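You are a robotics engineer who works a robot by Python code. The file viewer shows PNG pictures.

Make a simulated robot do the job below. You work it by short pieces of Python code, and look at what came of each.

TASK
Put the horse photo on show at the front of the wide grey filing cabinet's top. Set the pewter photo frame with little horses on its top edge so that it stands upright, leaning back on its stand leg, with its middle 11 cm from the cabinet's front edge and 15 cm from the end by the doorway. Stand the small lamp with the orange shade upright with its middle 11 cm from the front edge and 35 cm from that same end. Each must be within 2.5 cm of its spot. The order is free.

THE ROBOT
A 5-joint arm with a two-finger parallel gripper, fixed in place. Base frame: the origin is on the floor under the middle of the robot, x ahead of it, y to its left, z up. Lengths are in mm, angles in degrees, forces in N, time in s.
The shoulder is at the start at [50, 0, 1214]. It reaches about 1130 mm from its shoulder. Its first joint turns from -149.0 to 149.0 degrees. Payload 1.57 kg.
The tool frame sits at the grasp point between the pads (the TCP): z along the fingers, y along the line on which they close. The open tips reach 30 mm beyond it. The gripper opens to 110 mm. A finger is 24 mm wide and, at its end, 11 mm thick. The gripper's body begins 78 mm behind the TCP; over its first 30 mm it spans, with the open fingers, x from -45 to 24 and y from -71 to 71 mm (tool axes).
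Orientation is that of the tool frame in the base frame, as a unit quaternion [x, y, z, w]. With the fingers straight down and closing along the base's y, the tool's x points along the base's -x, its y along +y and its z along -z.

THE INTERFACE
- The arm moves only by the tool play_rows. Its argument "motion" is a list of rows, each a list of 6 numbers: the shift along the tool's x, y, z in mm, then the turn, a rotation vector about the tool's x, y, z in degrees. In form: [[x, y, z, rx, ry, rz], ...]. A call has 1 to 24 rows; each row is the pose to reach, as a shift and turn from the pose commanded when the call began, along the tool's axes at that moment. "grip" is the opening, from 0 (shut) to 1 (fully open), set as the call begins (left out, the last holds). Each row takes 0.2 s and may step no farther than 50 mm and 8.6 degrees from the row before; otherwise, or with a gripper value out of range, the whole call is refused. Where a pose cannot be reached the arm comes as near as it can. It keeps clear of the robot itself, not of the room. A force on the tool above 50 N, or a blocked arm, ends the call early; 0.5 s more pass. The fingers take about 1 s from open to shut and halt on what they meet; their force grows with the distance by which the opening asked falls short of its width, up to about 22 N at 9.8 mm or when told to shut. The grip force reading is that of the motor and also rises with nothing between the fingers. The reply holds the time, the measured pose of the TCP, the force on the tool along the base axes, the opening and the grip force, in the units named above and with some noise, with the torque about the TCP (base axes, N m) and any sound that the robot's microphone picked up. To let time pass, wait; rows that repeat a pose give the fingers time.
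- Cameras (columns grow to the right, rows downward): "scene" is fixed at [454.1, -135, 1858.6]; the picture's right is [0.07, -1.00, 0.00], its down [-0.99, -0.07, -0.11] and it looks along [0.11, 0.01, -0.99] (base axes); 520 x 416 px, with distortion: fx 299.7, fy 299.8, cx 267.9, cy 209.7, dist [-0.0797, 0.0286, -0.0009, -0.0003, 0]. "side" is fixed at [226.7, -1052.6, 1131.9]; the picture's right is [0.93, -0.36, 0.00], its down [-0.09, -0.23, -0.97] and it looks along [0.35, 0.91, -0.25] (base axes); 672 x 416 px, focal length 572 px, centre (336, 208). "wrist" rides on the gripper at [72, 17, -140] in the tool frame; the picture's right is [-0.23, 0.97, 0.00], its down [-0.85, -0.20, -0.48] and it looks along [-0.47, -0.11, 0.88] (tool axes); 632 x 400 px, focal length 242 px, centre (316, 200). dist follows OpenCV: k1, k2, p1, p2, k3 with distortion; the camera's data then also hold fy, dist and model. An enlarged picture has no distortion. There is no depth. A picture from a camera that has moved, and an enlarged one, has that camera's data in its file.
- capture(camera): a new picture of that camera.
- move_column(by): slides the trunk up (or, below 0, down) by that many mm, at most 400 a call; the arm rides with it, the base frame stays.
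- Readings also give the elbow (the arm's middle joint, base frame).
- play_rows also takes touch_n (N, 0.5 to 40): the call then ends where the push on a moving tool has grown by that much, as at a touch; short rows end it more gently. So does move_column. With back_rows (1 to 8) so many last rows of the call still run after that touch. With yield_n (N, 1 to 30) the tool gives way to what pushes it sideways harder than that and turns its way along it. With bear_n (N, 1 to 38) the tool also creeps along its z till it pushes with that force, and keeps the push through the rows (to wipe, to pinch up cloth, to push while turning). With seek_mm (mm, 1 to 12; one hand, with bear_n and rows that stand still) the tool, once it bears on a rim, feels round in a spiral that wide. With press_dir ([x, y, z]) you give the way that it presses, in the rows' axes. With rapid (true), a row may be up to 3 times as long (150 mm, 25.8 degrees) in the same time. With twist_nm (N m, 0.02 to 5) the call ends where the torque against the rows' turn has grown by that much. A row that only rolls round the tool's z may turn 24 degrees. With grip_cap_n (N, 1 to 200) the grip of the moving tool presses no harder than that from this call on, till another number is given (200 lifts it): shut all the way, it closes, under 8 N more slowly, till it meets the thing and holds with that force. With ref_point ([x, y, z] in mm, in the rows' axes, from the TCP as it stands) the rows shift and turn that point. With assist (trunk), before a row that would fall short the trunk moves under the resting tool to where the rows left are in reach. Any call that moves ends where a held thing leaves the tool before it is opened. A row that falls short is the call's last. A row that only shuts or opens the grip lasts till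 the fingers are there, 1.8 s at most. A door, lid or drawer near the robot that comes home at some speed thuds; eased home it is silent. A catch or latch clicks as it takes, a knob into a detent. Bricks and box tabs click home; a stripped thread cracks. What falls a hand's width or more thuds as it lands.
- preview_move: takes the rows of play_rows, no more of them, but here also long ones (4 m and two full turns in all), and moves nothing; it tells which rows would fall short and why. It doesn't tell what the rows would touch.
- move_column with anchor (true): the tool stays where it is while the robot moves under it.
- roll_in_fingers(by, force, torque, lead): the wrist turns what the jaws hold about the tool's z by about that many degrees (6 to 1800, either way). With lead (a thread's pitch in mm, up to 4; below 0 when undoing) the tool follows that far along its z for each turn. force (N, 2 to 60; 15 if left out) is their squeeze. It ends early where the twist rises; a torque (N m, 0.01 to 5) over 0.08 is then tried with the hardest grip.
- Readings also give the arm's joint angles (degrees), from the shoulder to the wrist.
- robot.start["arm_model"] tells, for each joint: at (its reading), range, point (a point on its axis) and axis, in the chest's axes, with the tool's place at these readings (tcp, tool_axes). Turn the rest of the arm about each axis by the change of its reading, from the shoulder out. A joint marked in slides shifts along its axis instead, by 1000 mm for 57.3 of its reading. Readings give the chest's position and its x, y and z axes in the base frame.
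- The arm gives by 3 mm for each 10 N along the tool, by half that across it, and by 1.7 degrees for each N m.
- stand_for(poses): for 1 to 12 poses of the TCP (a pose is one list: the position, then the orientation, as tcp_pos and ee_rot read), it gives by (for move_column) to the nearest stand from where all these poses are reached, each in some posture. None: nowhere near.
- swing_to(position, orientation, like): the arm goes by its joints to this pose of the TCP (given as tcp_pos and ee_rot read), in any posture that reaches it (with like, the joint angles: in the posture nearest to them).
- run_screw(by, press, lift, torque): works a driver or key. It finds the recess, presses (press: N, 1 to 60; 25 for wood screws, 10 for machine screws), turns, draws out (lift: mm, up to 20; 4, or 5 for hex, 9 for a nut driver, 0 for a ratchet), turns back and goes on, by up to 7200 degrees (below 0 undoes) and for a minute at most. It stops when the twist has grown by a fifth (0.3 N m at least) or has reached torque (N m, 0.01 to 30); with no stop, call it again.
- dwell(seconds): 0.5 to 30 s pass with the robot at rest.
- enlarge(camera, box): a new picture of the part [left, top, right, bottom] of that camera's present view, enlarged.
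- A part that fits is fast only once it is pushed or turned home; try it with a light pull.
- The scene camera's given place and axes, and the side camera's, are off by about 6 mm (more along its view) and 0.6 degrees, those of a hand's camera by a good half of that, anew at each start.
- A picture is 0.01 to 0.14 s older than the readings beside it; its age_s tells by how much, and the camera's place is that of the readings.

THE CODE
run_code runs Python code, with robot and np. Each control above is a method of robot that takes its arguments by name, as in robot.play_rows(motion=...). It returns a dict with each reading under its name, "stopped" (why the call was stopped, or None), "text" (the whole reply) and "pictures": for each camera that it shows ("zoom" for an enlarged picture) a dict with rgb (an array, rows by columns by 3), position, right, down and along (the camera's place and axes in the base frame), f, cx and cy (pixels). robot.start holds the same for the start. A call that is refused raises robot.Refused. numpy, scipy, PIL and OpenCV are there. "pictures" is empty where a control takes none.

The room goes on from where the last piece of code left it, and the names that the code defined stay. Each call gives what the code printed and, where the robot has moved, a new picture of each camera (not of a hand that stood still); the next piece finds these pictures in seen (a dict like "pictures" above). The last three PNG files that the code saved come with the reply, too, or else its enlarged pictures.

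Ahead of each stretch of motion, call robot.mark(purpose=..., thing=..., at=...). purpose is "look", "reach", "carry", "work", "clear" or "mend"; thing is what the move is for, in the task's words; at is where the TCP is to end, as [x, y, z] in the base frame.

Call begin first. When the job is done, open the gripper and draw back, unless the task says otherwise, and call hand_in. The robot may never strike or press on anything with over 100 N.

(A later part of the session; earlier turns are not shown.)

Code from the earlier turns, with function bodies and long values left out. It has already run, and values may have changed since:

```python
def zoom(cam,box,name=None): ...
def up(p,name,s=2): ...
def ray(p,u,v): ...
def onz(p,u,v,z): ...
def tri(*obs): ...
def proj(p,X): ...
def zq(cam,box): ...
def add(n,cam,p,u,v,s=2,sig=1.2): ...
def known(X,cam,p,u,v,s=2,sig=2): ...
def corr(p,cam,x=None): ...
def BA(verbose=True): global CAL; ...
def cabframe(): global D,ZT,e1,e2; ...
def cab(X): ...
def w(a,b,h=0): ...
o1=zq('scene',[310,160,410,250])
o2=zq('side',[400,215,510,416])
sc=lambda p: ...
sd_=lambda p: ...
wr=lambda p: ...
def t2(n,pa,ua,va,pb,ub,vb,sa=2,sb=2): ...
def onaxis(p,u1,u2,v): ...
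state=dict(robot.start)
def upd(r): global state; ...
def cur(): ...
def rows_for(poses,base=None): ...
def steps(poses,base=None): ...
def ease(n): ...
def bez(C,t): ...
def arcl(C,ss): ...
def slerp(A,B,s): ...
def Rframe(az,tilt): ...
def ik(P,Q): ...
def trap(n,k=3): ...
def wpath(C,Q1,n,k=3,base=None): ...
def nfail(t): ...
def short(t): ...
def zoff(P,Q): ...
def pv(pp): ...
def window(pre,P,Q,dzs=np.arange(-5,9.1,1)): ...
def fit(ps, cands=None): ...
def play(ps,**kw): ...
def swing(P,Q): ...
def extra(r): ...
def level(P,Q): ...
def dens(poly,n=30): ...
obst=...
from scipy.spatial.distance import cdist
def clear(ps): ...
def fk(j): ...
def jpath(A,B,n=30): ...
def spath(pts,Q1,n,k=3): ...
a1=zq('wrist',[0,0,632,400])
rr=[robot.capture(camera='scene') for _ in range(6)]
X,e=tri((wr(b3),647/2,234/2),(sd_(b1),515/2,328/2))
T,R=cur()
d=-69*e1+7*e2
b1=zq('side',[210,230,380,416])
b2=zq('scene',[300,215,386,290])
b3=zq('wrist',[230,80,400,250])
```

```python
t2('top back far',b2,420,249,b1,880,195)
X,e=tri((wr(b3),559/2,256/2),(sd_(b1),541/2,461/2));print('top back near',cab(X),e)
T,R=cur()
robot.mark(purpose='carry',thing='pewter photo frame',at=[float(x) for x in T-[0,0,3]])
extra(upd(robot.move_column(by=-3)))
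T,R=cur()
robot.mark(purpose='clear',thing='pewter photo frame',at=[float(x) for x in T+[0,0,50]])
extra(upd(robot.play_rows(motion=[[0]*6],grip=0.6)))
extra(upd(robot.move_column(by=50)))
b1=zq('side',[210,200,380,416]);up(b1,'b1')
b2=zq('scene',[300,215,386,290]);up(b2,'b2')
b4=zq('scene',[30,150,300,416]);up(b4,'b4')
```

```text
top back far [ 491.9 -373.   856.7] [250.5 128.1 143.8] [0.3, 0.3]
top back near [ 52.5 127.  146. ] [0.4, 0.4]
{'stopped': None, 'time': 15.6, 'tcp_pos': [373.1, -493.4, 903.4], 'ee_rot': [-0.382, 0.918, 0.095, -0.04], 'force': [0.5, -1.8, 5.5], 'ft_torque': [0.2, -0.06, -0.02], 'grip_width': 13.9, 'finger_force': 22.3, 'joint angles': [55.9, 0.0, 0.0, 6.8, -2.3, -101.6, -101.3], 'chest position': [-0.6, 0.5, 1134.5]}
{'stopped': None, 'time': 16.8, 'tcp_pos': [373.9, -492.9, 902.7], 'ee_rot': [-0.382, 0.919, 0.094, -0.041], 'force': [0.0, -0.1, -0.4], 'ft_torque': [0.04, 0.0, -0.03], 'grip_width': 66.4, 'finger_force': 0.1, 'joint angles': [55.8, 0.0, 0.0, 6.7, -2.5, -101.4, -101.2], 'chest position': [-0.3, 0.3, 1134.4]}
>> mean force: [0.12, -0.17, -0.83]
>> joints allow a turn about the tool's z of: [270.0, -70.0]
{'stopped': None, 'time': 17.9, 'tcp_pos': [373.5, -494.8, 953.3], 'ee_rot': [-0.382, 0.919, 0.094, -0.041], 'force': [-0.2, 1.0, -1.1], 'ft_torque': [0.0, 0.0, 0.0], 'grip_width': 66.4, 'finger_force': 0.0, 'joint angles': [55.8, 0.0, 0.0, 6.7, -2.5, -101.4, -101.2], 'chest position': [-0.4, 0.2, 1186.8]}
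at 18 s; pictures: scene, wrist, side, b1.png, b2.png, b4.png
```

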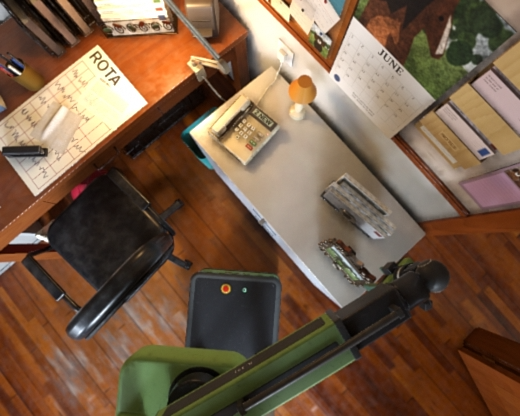

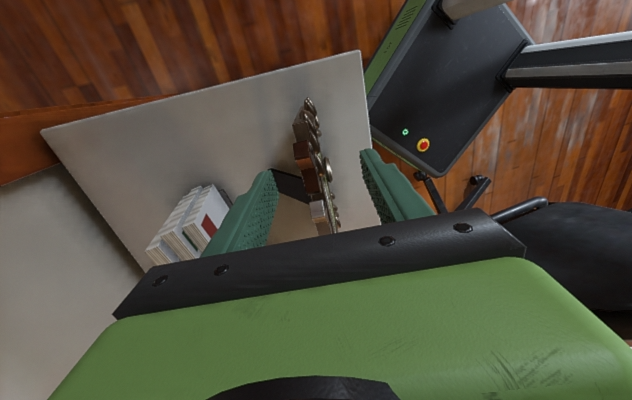

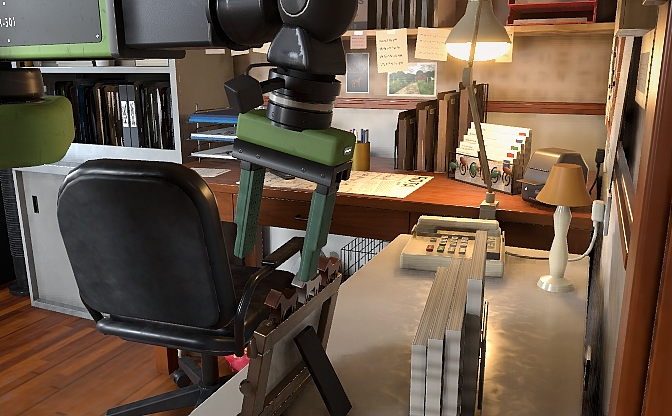

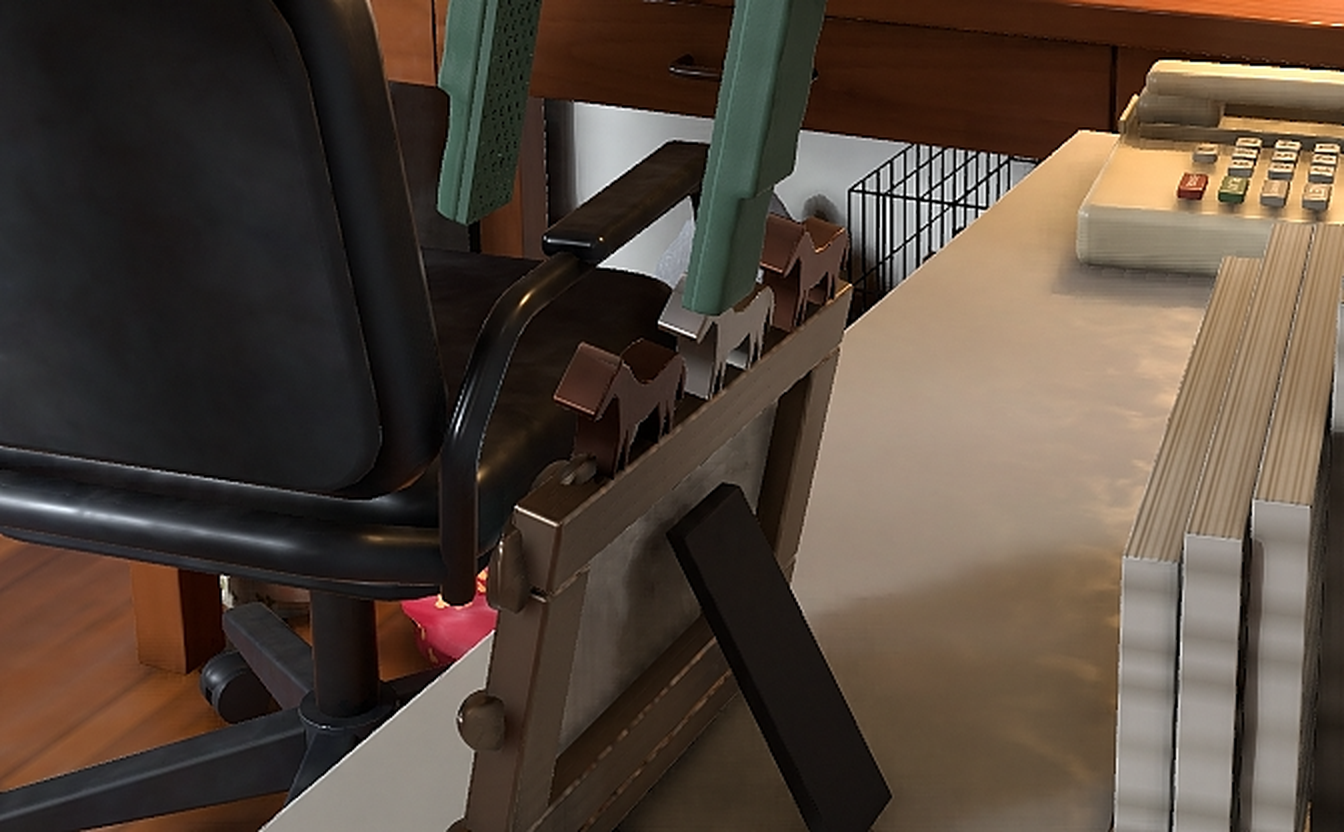

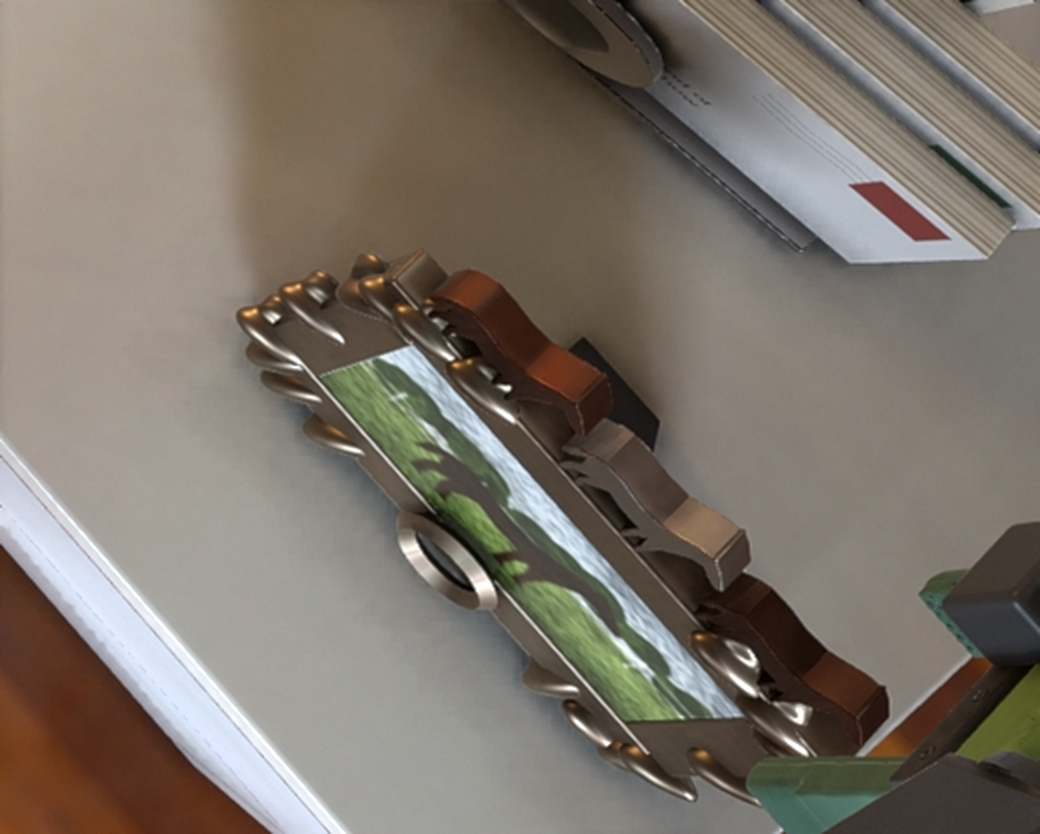

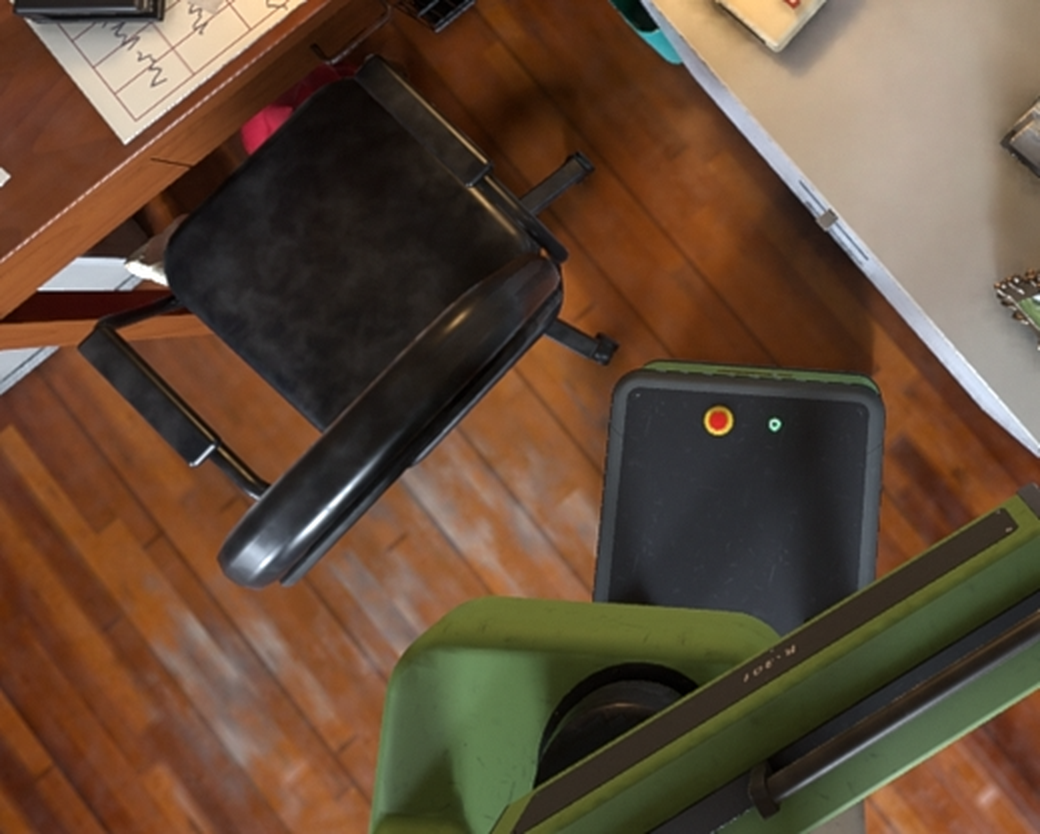

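```python
q=[cab(onz(sc(b2),uv[0]/2,uv[1]/2,z)) for uv,z in (((413,346),837.5),((746,717),837.5),((321,377),752.8),((623,722),752.8))]
print('photo centre',np.mean(q,0),q)
for uv in ((250,585),(400,470),(540,335),(563,290)):
    print('chair',[onz(sc(b4),uv[0]/2,uv[1]/2,z).round().tolist() for z in (920,800,600)])
for uv in ((375,800),(392,670),(430,625),(480,598),(740,612)):
    print('chest',[onz(sc(b4),uv[0]/2,uv[1]/2,z).round().tolist() for z in (1060,950)])
def Rside(h,p):
    h,p=np.radians([h,p]);f=np.array([np.cos(h),np.sin(h),0]);z=f*np.cos(p)-np.array([0,0,np.sin(p)]);x=f*np.sin(p)+np.array([0,0,np.cos(p)])
    return np.stack([x,np.cross(z,x),z],1)
PIT=22
GL=np.array([992.5,-232.3,813.]);PL=w(350,110,GL[2]-ZT)
for h in (-50,-55,-60):
    Q=Rside(h,PIT);f=np.r_[Q[:2,2],0]/np.cos(np.radians(PIT));print('pick',h,ik(GL-100*f,Q),ik(GL,Q))
for h in (-98,-102,-106,-110):
    Q=Rside(h,PIT);f=np.r_[Q[:2,2],0]/np.cos(np.radians(PIT));print('place',h,ik(PL,Q),ik(PL-110*f,Q))
obst['frame']=dens([w(a,b)[:2] for a,b in [(45,75),(255,75),(255,140),(175,180),(125,180),(45,140)]])
for h0 in (-45,-55,-65):
  for h1 in (-104,-115):
    jp=jpath((GL,Rside(h0,PIT)),(PL,Rside(h1,PIT)))
    upv=Rside(h0,PIT).T@[0,0,1]
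    print(h0,h1,{k:round(cdist(np.array([P[:2] for P,_ in jp]),o).min()) for k,o in obst.items()},'z',round(min(P[2] for P,_ in jp)),round(max(P[2] for P,_ in jp)),'tilt',round(max(np.degrees(np.arccos(min(1,(Q@upv)[2]))) for _,Q in jp),1),'max e2',max(cab(P)[1] for P,_ in jp))
```

```text
photo centre [150.85 101.8   82.25] [array([227.1, 109.9, 124.6]), array([ 75.1, 110.8, 124.6]), array([226.3,  93.6,  39.9]), array([74.9, 92.9, 39.9])]
chair [[114.0, 429.0, 920.0], [70.0, 500.0, 800.0], [-2.0, 620.0, 600.0]]
chair [[236.0, 293.0, 920.0], [208.0, 347.0, 800.0], [161.0, 438.0, 600.0]]
chair [[382.0, 165.0, 920.0], [373.0, 203.0, 800.0], [357.0, 267.0, 600.0]]
chair [[430.0, 146.0, 920.0], [427.0, 182.0, 800.0], [421.0, 242.0, 600.0]]
chest [[-0.0, 216.0, 1060.0], [-63.0, 264.0, 950.0]]
chest [[104.0, 215.0, 1060.0], [55.0, 263.0, 950.0]]
chest [[142.0, 187.0, 1060.0], [99.0, 231.0, 950.0]]
chest [[167.0, 147.0, 1060.0], [127.0, 186.0, 950.0]]
chest [[171.0, -77.0, 1060.0], [132.0, -69.0, 950.0]]
pick -50 [  -1.   736.   -62.5  -54.3 -106.9  902.2] [   4.5  802.7  -60.5  -49.5 -110.2  902.2]
pick -55 [  -2.3  758.7  -64.4  -59.9 -103.5  902.2] [   3.6  817.1  -62.7  -54.6 -106.7  902.2]
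pick -60 [  -3.3  783.   -65.7  -65.4 -100.7  902.2] [   2.8  832.7  -64.3  -59.8 -103.6  902.2]
place -98 [  7.6 534.2 -68.  -90.3 -89.9 902.2] [  -4.   546.   -67.6 -101.1  -85.5  902.2]
place -102 [  7.7 549.6 -67.9 -94.  -88.4 902.2] [  -3.4  568.5  -67.3 -104.3  -84.1  902.2]
place -106 [  7.9 564.9 -67.8 -97.5 -86.9 902.2] [  -2.7  590.5  -66.9 -107.3  -82.8  902.2]
place -110 [   8.2  580.   -67.6 -101.   -85.5  902.2] [  -2.   612.2  -66.5 -110.3  -81.4  902.2]
-45 -104 {'rack': 45, 'phone': 81, 'lamp': 6, 'frame': 95} z 800 813 tilt 3.6 max e2 383.7
-45 -115 {'rack': 38, 'phone': 85, 'lamp': 5, 'frame': 95} z 796 813 tilt 4.7 max e2 383.7
-55 -104 {'rack': 47, 'phone': 81, 'lamp': 5, 'frame': 95} z 806 813 tilt 1.9 max e2 384.0
-55 -115 {'rack': 41, 'phone': 84, 'lamp': 4, 'frame': 95} z 803 813 tilt 2.7 max e2 384.0
-65 -104 {'rack': 49, 'phone': 80, 'lamp': 3, 'frame': 95} z 810 813 tilt 0.9 max e2 384.3
-65 -115 {'rack': 44, 'phone': 82, 'lamp': 5, 'frame': 95} z 807 813 tilt 1.5 max e2 384.3
at 18 s; pictures: none, as the robot has not moved
```

```python
RC=[t2('l1',o1,234,284,o2,600,214),t2('l2f',o1,249,226,o2,653,178),t2('l2b',o1,276,198,o2,697,179),t2('l4',o1,362,148,o2,761,64)]
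RL=Rside(-58,PIT);fL=np.r_[RL[:2,2],0]/np.cos(np.radians(PIT))
PRE=GL-100*fL
for h1 in (-99,-104):
    jp=jpath((GL,RL),(PL,Rside(h1,PIT)),80);print(h1,cdist(np.array([P[:2] for P,_ in jp]),np.array(RC)[:,:2]).min(0).round())
jp=jpath(cur(),(level(PRE,RL),RL))
tp=np.array([[sx*12,sy*45,30] for sx in(-1,1) for sy in (-1,1)])
print([ (cab(P).round().tolist(),round((P+tp@Q.T)[:,2].min())) for P,Q in jp[::3]])
ok=min((P+tp@Q.T)[:,2].min() for P,Q in jp)>908 and max(cab(P)[1] for P,_ in jp)<380
print(ok,ik(PRE,RL))
if ok:
    robot.mark(purpose='reach',thing='small lamp with the orange shade',at=[float(x) for x in GL])
    swing(level(PRE,RL),RL)
    if state['stopped'] is None and np.linalg.norm((cur()[0]-PRE)[:2])<5:
        extra(upd(robot.move_column(by=float(PRE[2]-cur()[0][2]))))
    a1=zq('wrist',[130,20,500,320]);up(a1,'a1')
    a2=zq('side',[400,130,620,310]);up(a2,'a2')
```

```text
l1 [ 655.  -351.9  838.1] [380.4 228.9 125.2] [1.3, 1.3]
l2f [ 675.3 -354.   849.9] [393.2 244.8 137. ] [1.5, 1.5]
l2b [ 687.  -363.6  851.1] [394.7 259.9 138.2] [1.1, 1.1]
l4 [ 697.2 -383.5  898.3] [387.7 281.1 185.4] [0.9, 0.9]
-99 [63. 66. 76. 97.]
-104 [61. 64. 74. 94.]
[([80.0, 130.0, 240.0], 915), ([113.0, 168.0, 240.0], 915), ([153.0, 205.0, 245.0], 921), ([201.0, 240.0, 253.0], 930), ([257.0, 271.0, 265.0], 945), ([322.0, 297.0, 281.0], 962), ([396.0, 316.0, 299.0], 981), ([479.0, 325.0, 321.0], 1004), ([568.0, 322.0, 344.0], 1029), ([661.0, 306.0, 368.0], 1056)]
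True [  -2.9  773.1  -65.2  -63.2 -101.8  902.2]
{'stopped': None, 'time': 20.9, 'tcp_pos': [939.5, -148.1, 1097.0], 'ee_rot': [0.724, -0.404, 0.489, 0.272], 'force': [0.8, -0.2, 0.3], 'ft_torque': [-0.01, -0.01, -0.01], 'grip_width': 66.4, 'finger_force': 0.1, 'joint angles': [-3.0, 0.0, 0.0, 14.6, -65.2, -63.5, -101.5], 'chest position': [-0.2, 0.2, 1186.8]}
goal [ 939.5 -147.5 1097.8] [ 0.725 -0.402  0.489  0.271] [  -2.9  773.1  -65.2  -63.2 -101.8 1187. ]
{'stopped': None, 'time': 24.6, 'tcp_pos': [938.8, -146.7, 813.4], 'ee_rot': [0.724, -0.403, 0.49, 0.271], 'force': [0.3, -0.7, -0.3], 'ft_torque': [-0.03, 0.03, 0.02], 'grip_width': 66.4, 'finger_force': 0.2, 'joint angles': [-3.0, 0.0, 0.0, 14.5, -65.3, -63.4, -101.5], 'chest position': [1.2, -1.1, 902.3]}
at 25 s; pictures: scene, wrist, side, a1.png, a2.png
```

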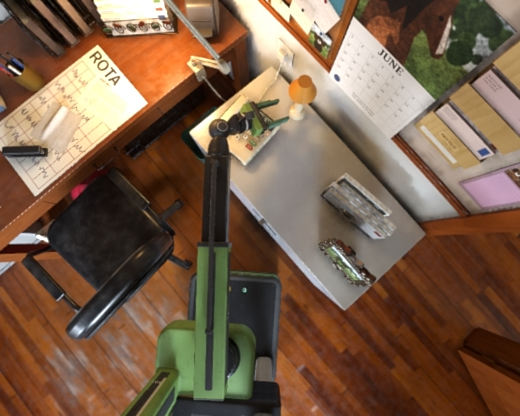

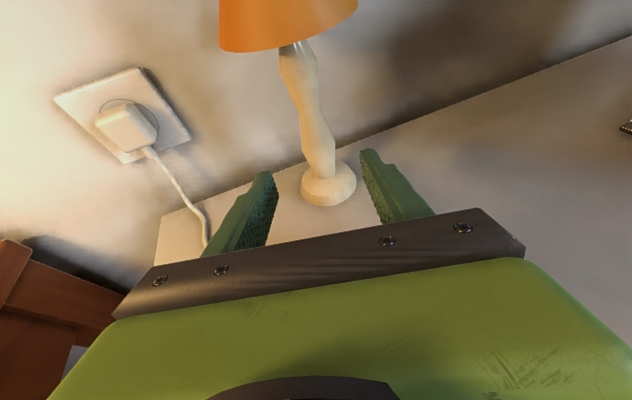

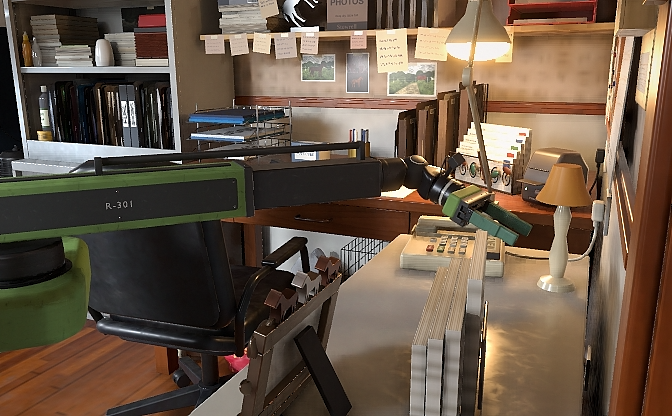

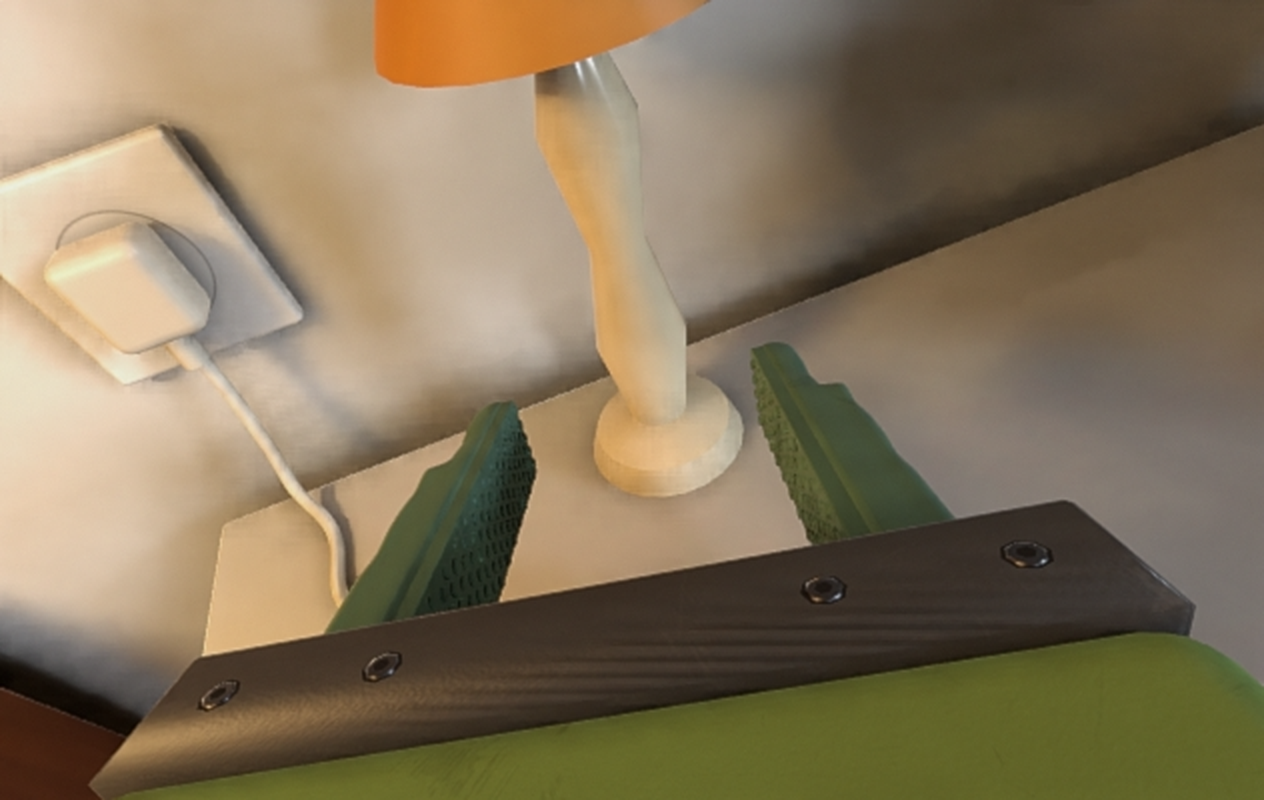

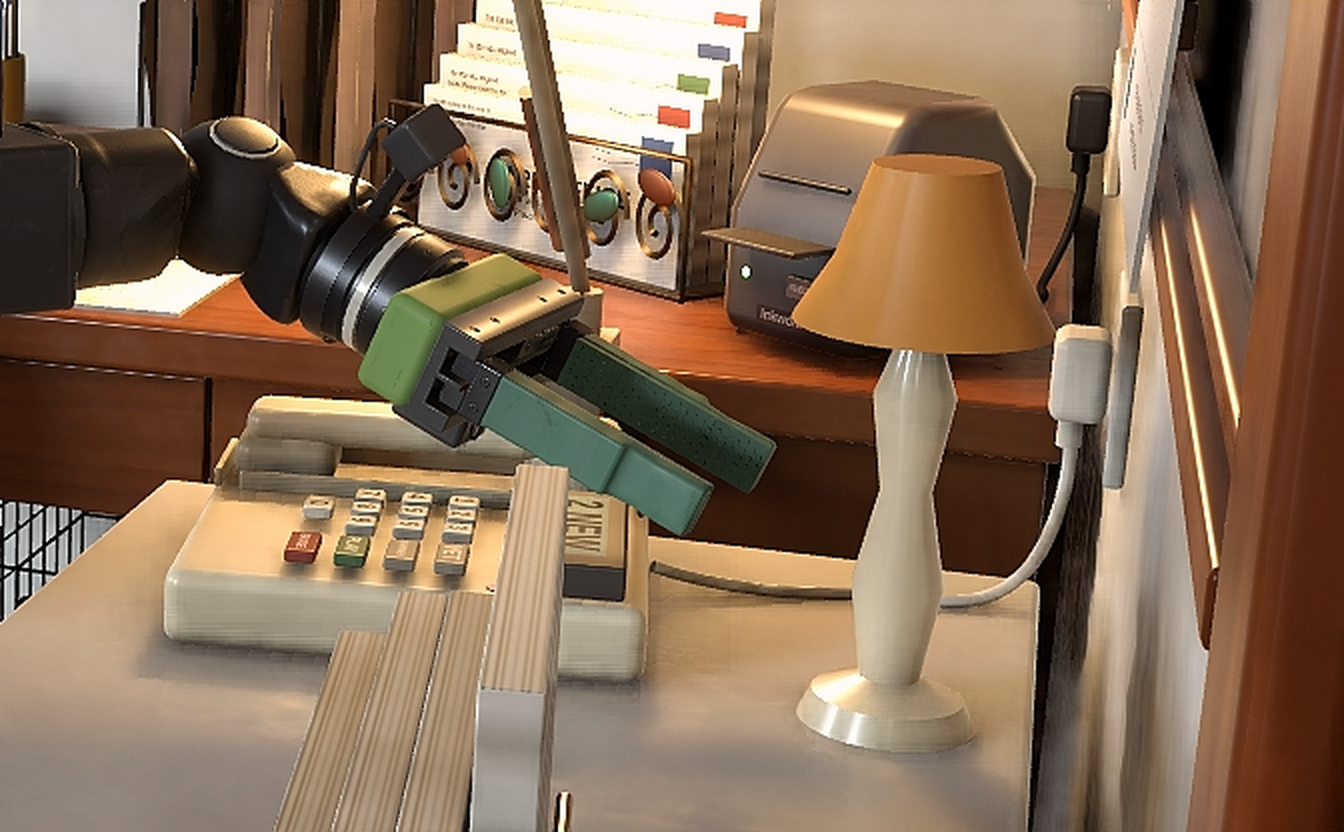

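```python
X,e=tri((wr(a1),617.5/2,242/2),(sd_(a2),905.5/2,490/2));print('waist',X,e)
print('bulges',tri((wr(a1),587/2,119/2),(sd_(a2),915.5/2,400/2)),tri((wr(a1),642/2,336/2),(sd_(a2),897/2,585/2)))
if np.linalg.norm(X-GL)<6:
    GL=np.array([X[0],X[1],GL[2]])
    swing(level(GL,RL),RL)
    a1=zq('wrist',[130,0,500,320]);up(a1,'a1')
    a2=zq('side',[450,130,620,310]);up(a2,'a2')
```

```text
waist [ 989.9 -234.   814.6] [0.7, 0.7]
bulges (array([ 989.9, -235.4,  853.7]), [0.2, 0.2]) (array([ 990. , -234. ,  773.7]), [0.8, 0.8])
{'stopped': None, 'time': 25.7, 'tcp_pos': [990.8, -233.6, 812.0], 'ee_rot': [0.724, -0.404, 0.488, 0.271], 'force': [-0.3, 0.0, -0.1], 'ft_torque': [0.0, 0.0, 0.02], 'grip_width': 66.4, 'finger_force': 0.1, 'joint angles': [3.2, 0.0, 0.0, 17.5, -63.6, -57.9, -104.6], 'chest position': [1.1, -1.1, 902.4]}
goal [ 989.9 -234.   813.3] [ 0.725 -0.402  0.489  0.271] [   3.3  823.8  -63.7  -57.6 -104.8  902.4]
at 26 s; pictures: scene, wrist, side, a1.png, a2.png
```

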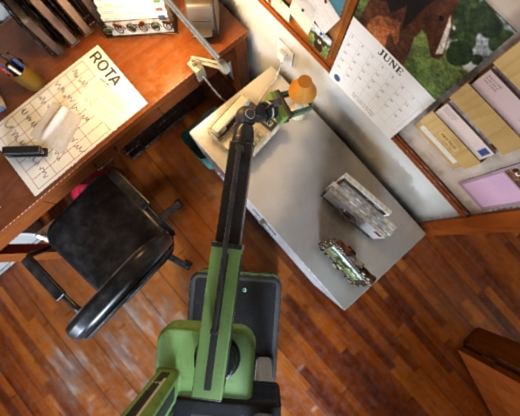

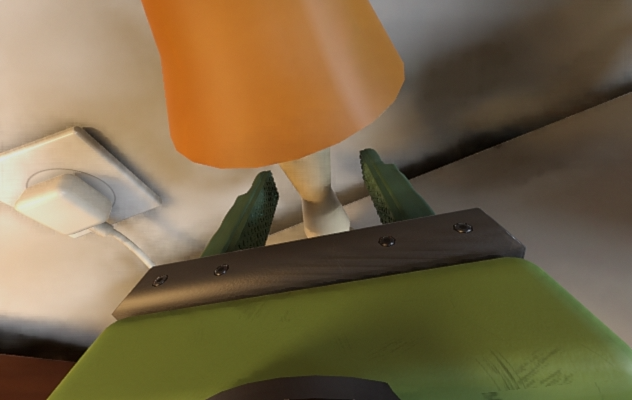

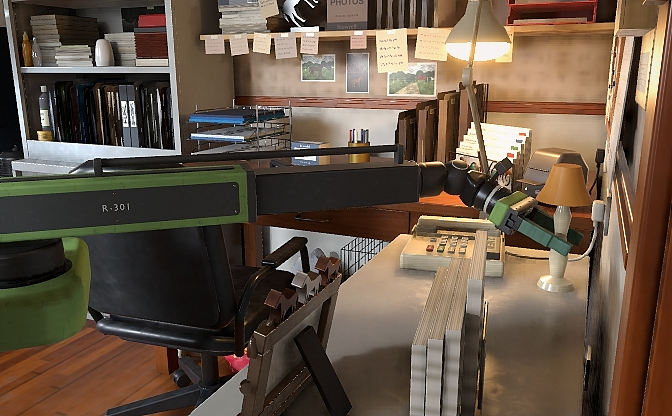

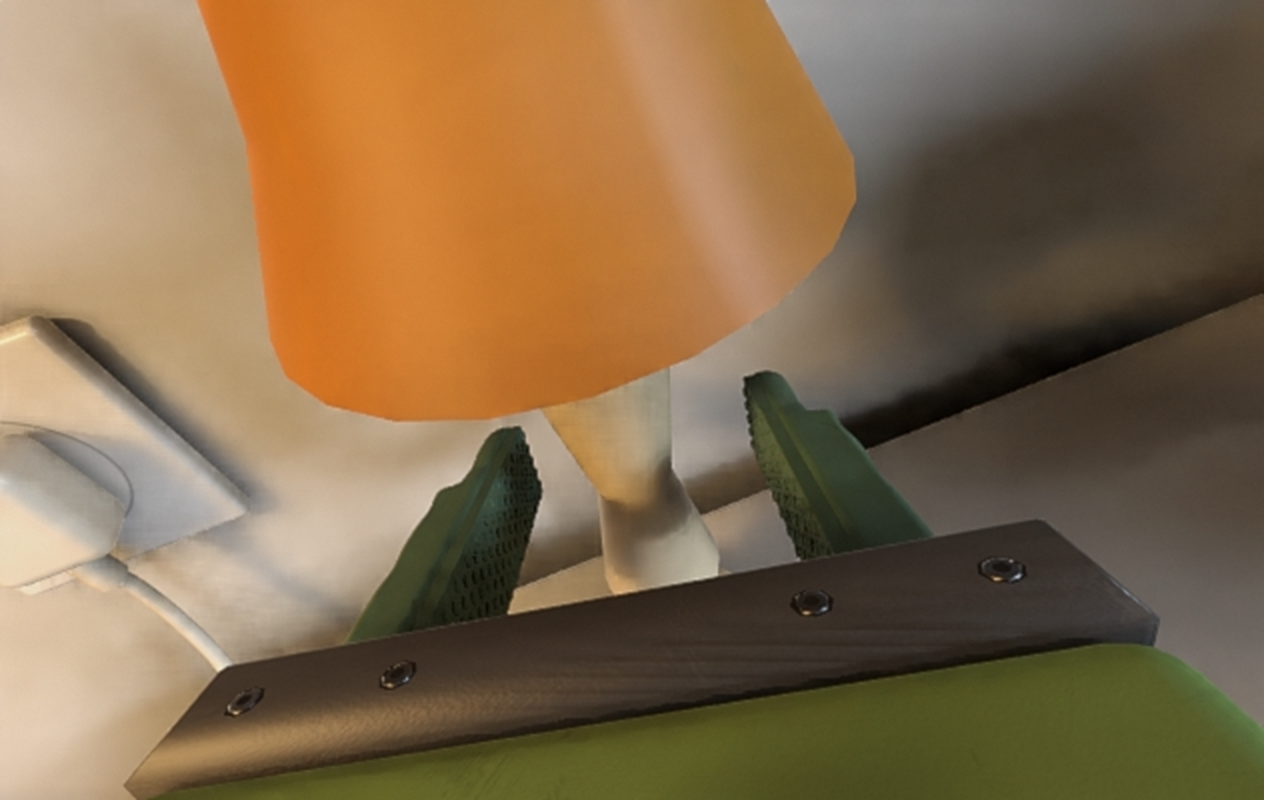

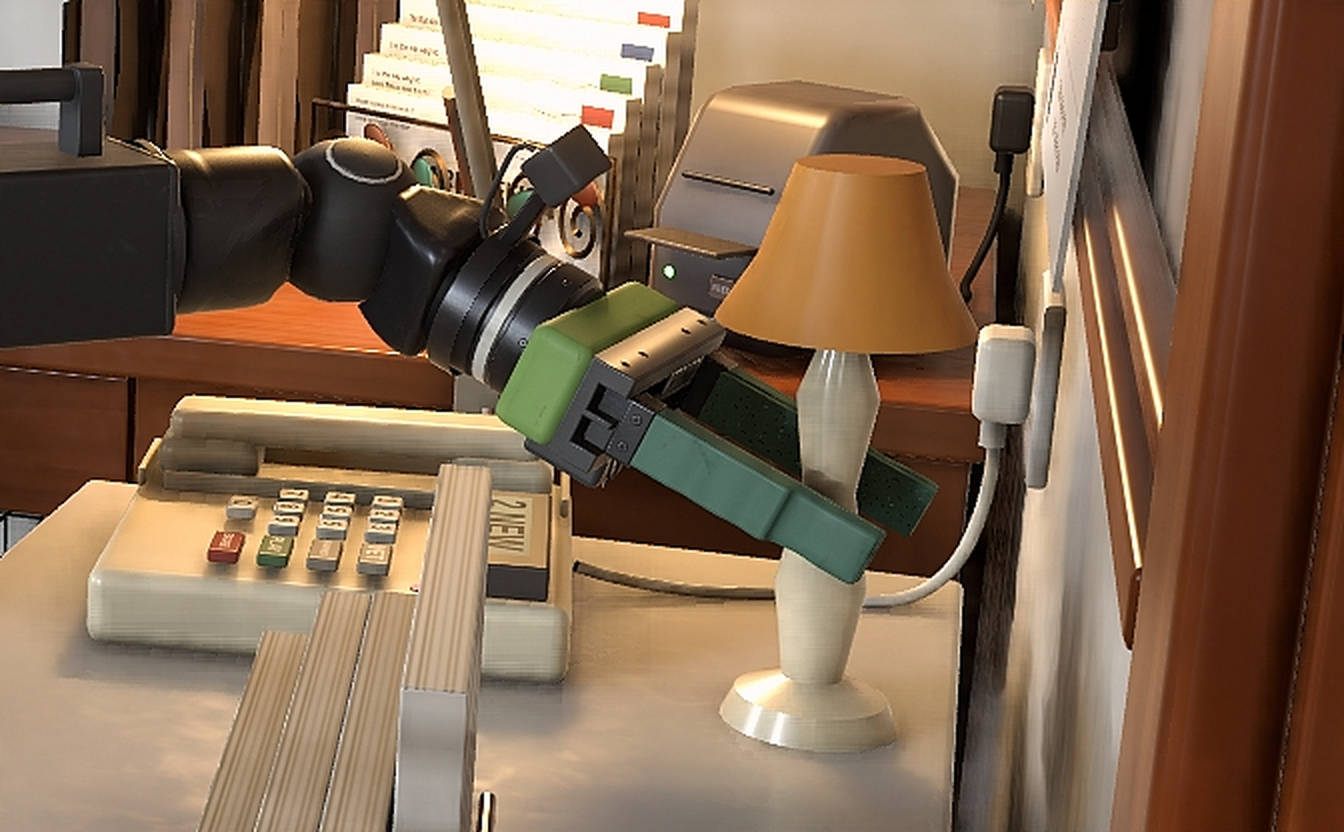

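```python
r=upd(robot.play_rows(motion=[[0]*6],grip=0.0));extra(r)
Tl,Rl=cur();chest_l=r['chest position'][2]
if 17<r['grip_width']<38:
    robot.mark(purpose='carry',thing='small lamp with the orange shade',at=[float(x) for x in PL])
    extra(upd(robot.move_column(by=35)))
a1=zq('wrist',[130,0,500,320]);up(a1,'a1')
a2=zq('side',[450,130,620,310]);up(a2,'a2')
```

```text
{'stopped': None, 'time': 26.4, 'tcp_pos': [990.8, -233.5, 812.0], 'ee_rot': [0.725, -0.404, 0.488, 0.271], 'force': [0.8, 0.6, 0.7], 'ft_torque': [-0.06, 0.04, 0.0], 'grip_width': 24.9, 'finger_force': 22.0, 'joint angles': [3.2, 0.0, 0.0, 17.5, -63.6, -57.9, -104.7], 'chest position': [1.2, -1.1, 902.4]}
>> mean force: [0.53, -0.03, 0.34]
>> joints allow a turn about the tool's z of: [270.0, -60.0]
{'stopped': None, 'time': 27.6, 'tcp_pos': [990.6, -234.6, 847.9], 'ee_rot': [0.724, -0.404, 0.488, 0.271], 'force': [0.5, 1.2, -2.5], 'ft_torque': [-0.03, 0.0, 0.04], 'grip_width': 24.8, 'finger_force': 21.7, 'joint angles': [3.3, 0.0, 0.0, 17.5, -63.7, -57.8, -104.6], 'chest position': [0.9, 0.8, 937.1]}
at 28 s; pictures: scene, wrist, side, a1.png, a2.png
```

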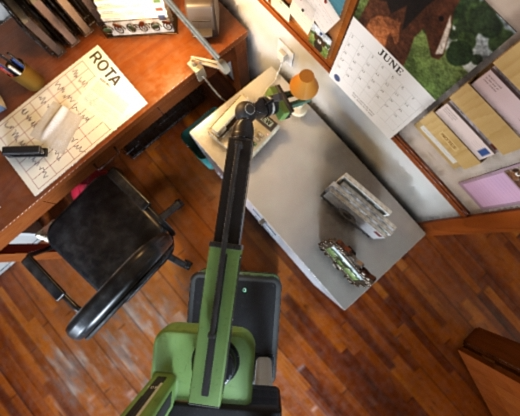

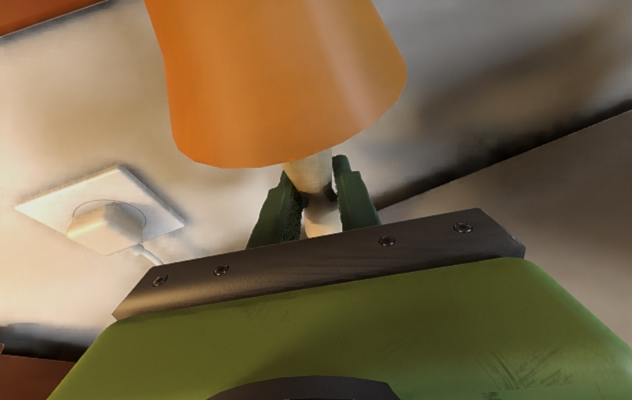

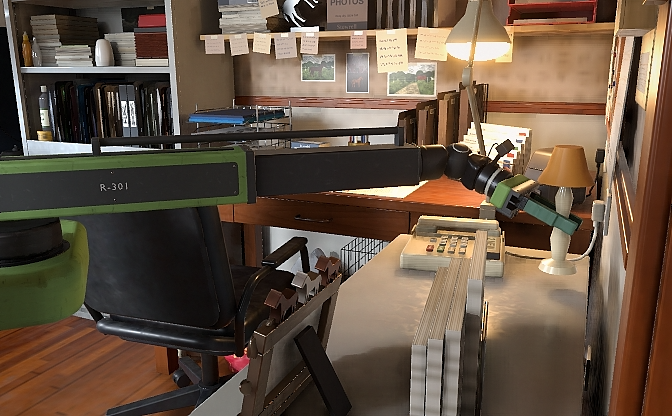

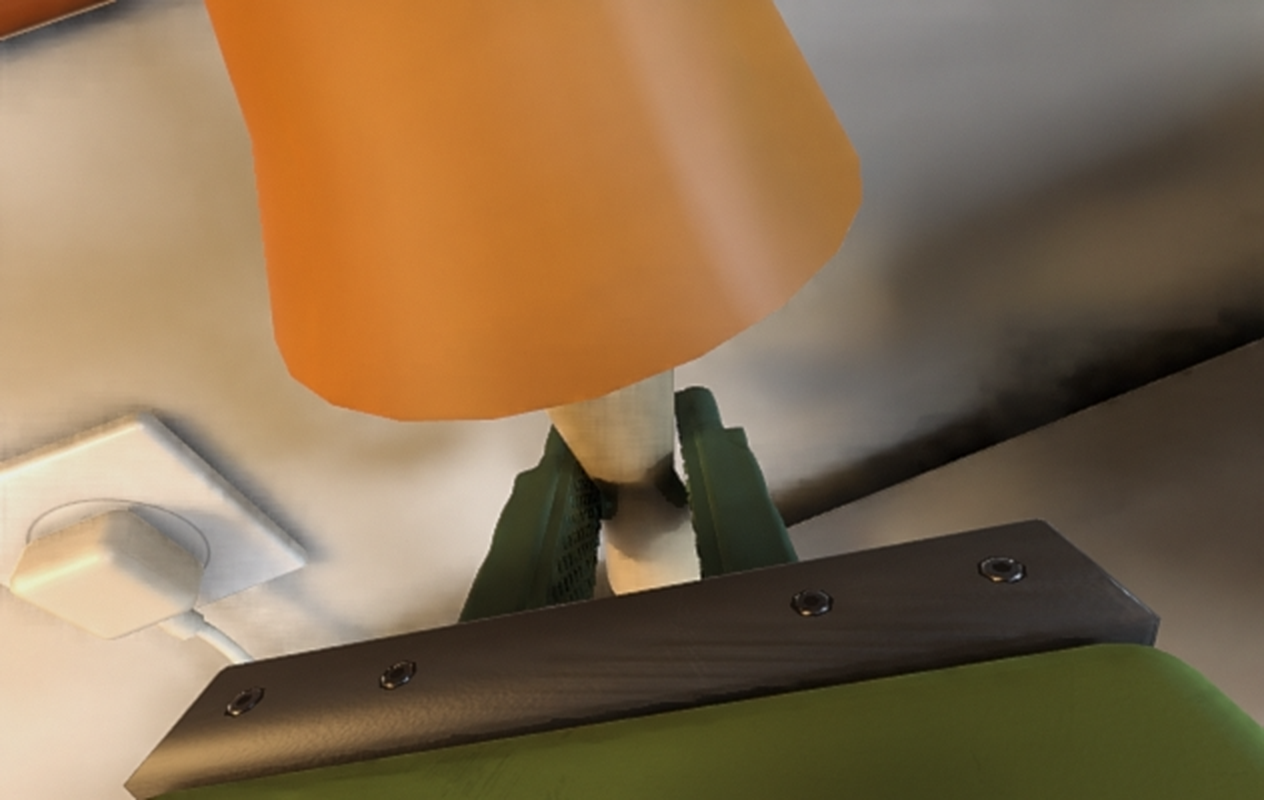

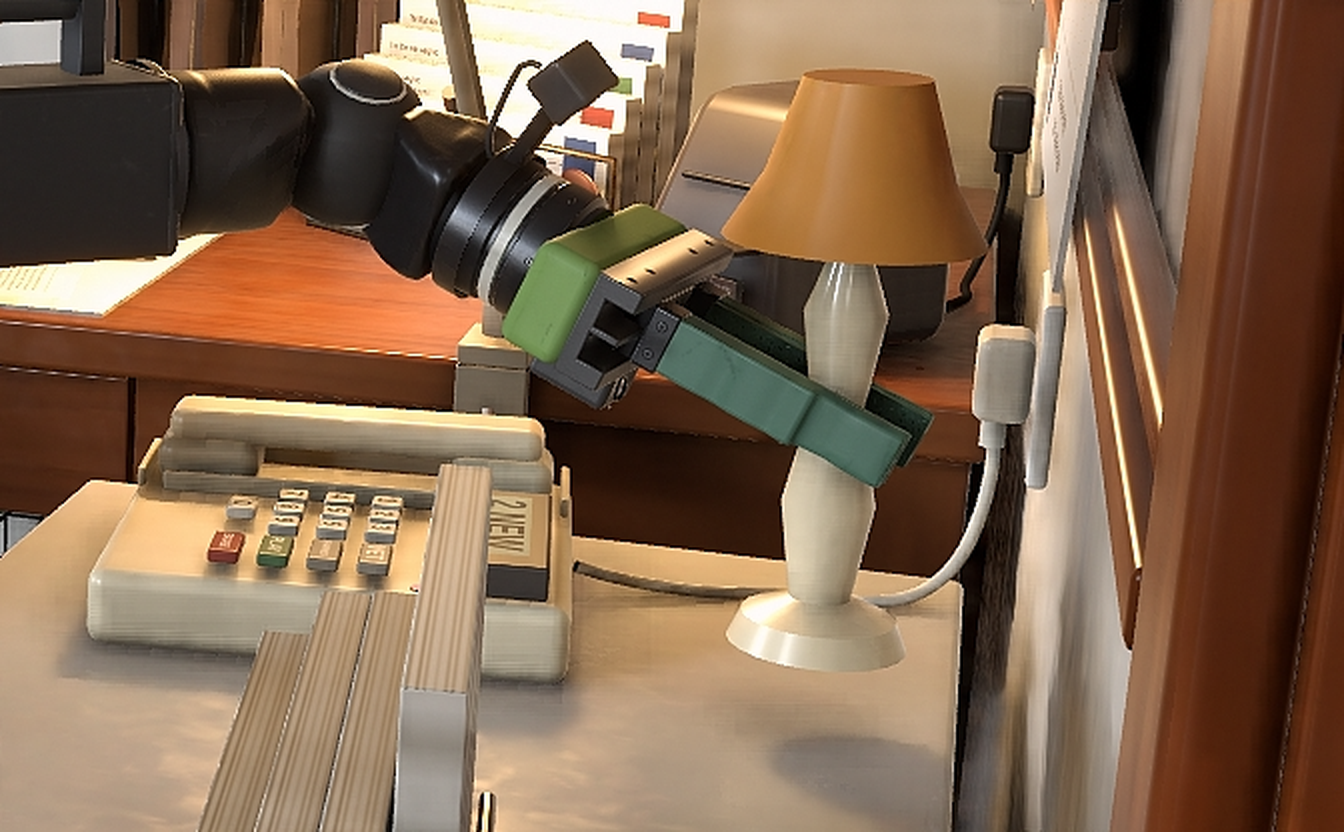

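```python
RL2=Rside(-100,PIT)
jp=jpath(cur(),(level(PL,RL2),RL2),80)
ax=np.array([P[:2] for P,_ in jp]);tp=np.array([[sx*12,sy*25,30] for sx in(-1,1) for sy in (-1,1)])
tipsxy=np.vstack([(P+tp@Q.T)[:,:2] for P,Q in jp])
c1_=cdist(ax,np.array(RC)[:,:2]).min()-34;c2_=cdist(tipsxy,np.array(RC)[:,:2]).min()
print(c1_,c2_,cdist(ax,obst['phone']).min()-34,cdist(ax,obst['frame']).min()-50,min(P[2] for P,_ in jp),ik(PL,RL2))
if min(c1_,c2_)>20:
    swing(level(PL,RL2),RL2)
    a1=zq('wrist',[130,0,500,320]);up(a1,'a1')
    a2=zq('side',[260,140,460,400]);up(a2,'a2')
    a3=zq('scene',[260,160,400,290]);up(a3,'a3')
```

```text
28.06774073438247 28.084255282064273 46.8989631571019 44.59995549615196 843.0557257545087 [  7.7 541.9 -68.  -92.2 -89.1 902.2]
{'stopped': None, 'time': 30.1, 'tcp_pos': [547.5, -289.8, 847.6], 'ee_rot': [-0.533, 0.635, -0.359, -0.43], 'force': [0.1, 1.2, -3.8], 'ft_torque': [0.05, -0.04, 0.01], 'grip_width': 24.8, 'finger_force': 21.5, 'joint angles': [7.7, 0.0, 0.0, 1.3, -68.0, -92.3, -89.3], 'chest position': [0.8, 0.7, 937.1]}
goal [ 549.2 -289.6  848.1] [-0.533  0.635 -0.359 -0.428] [  7.7 541.9 -68.  -92.2 -89.1 937.2]
at 30 s; pictures: scene, wrist, side, a1.png, a2.png, a3.png
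```

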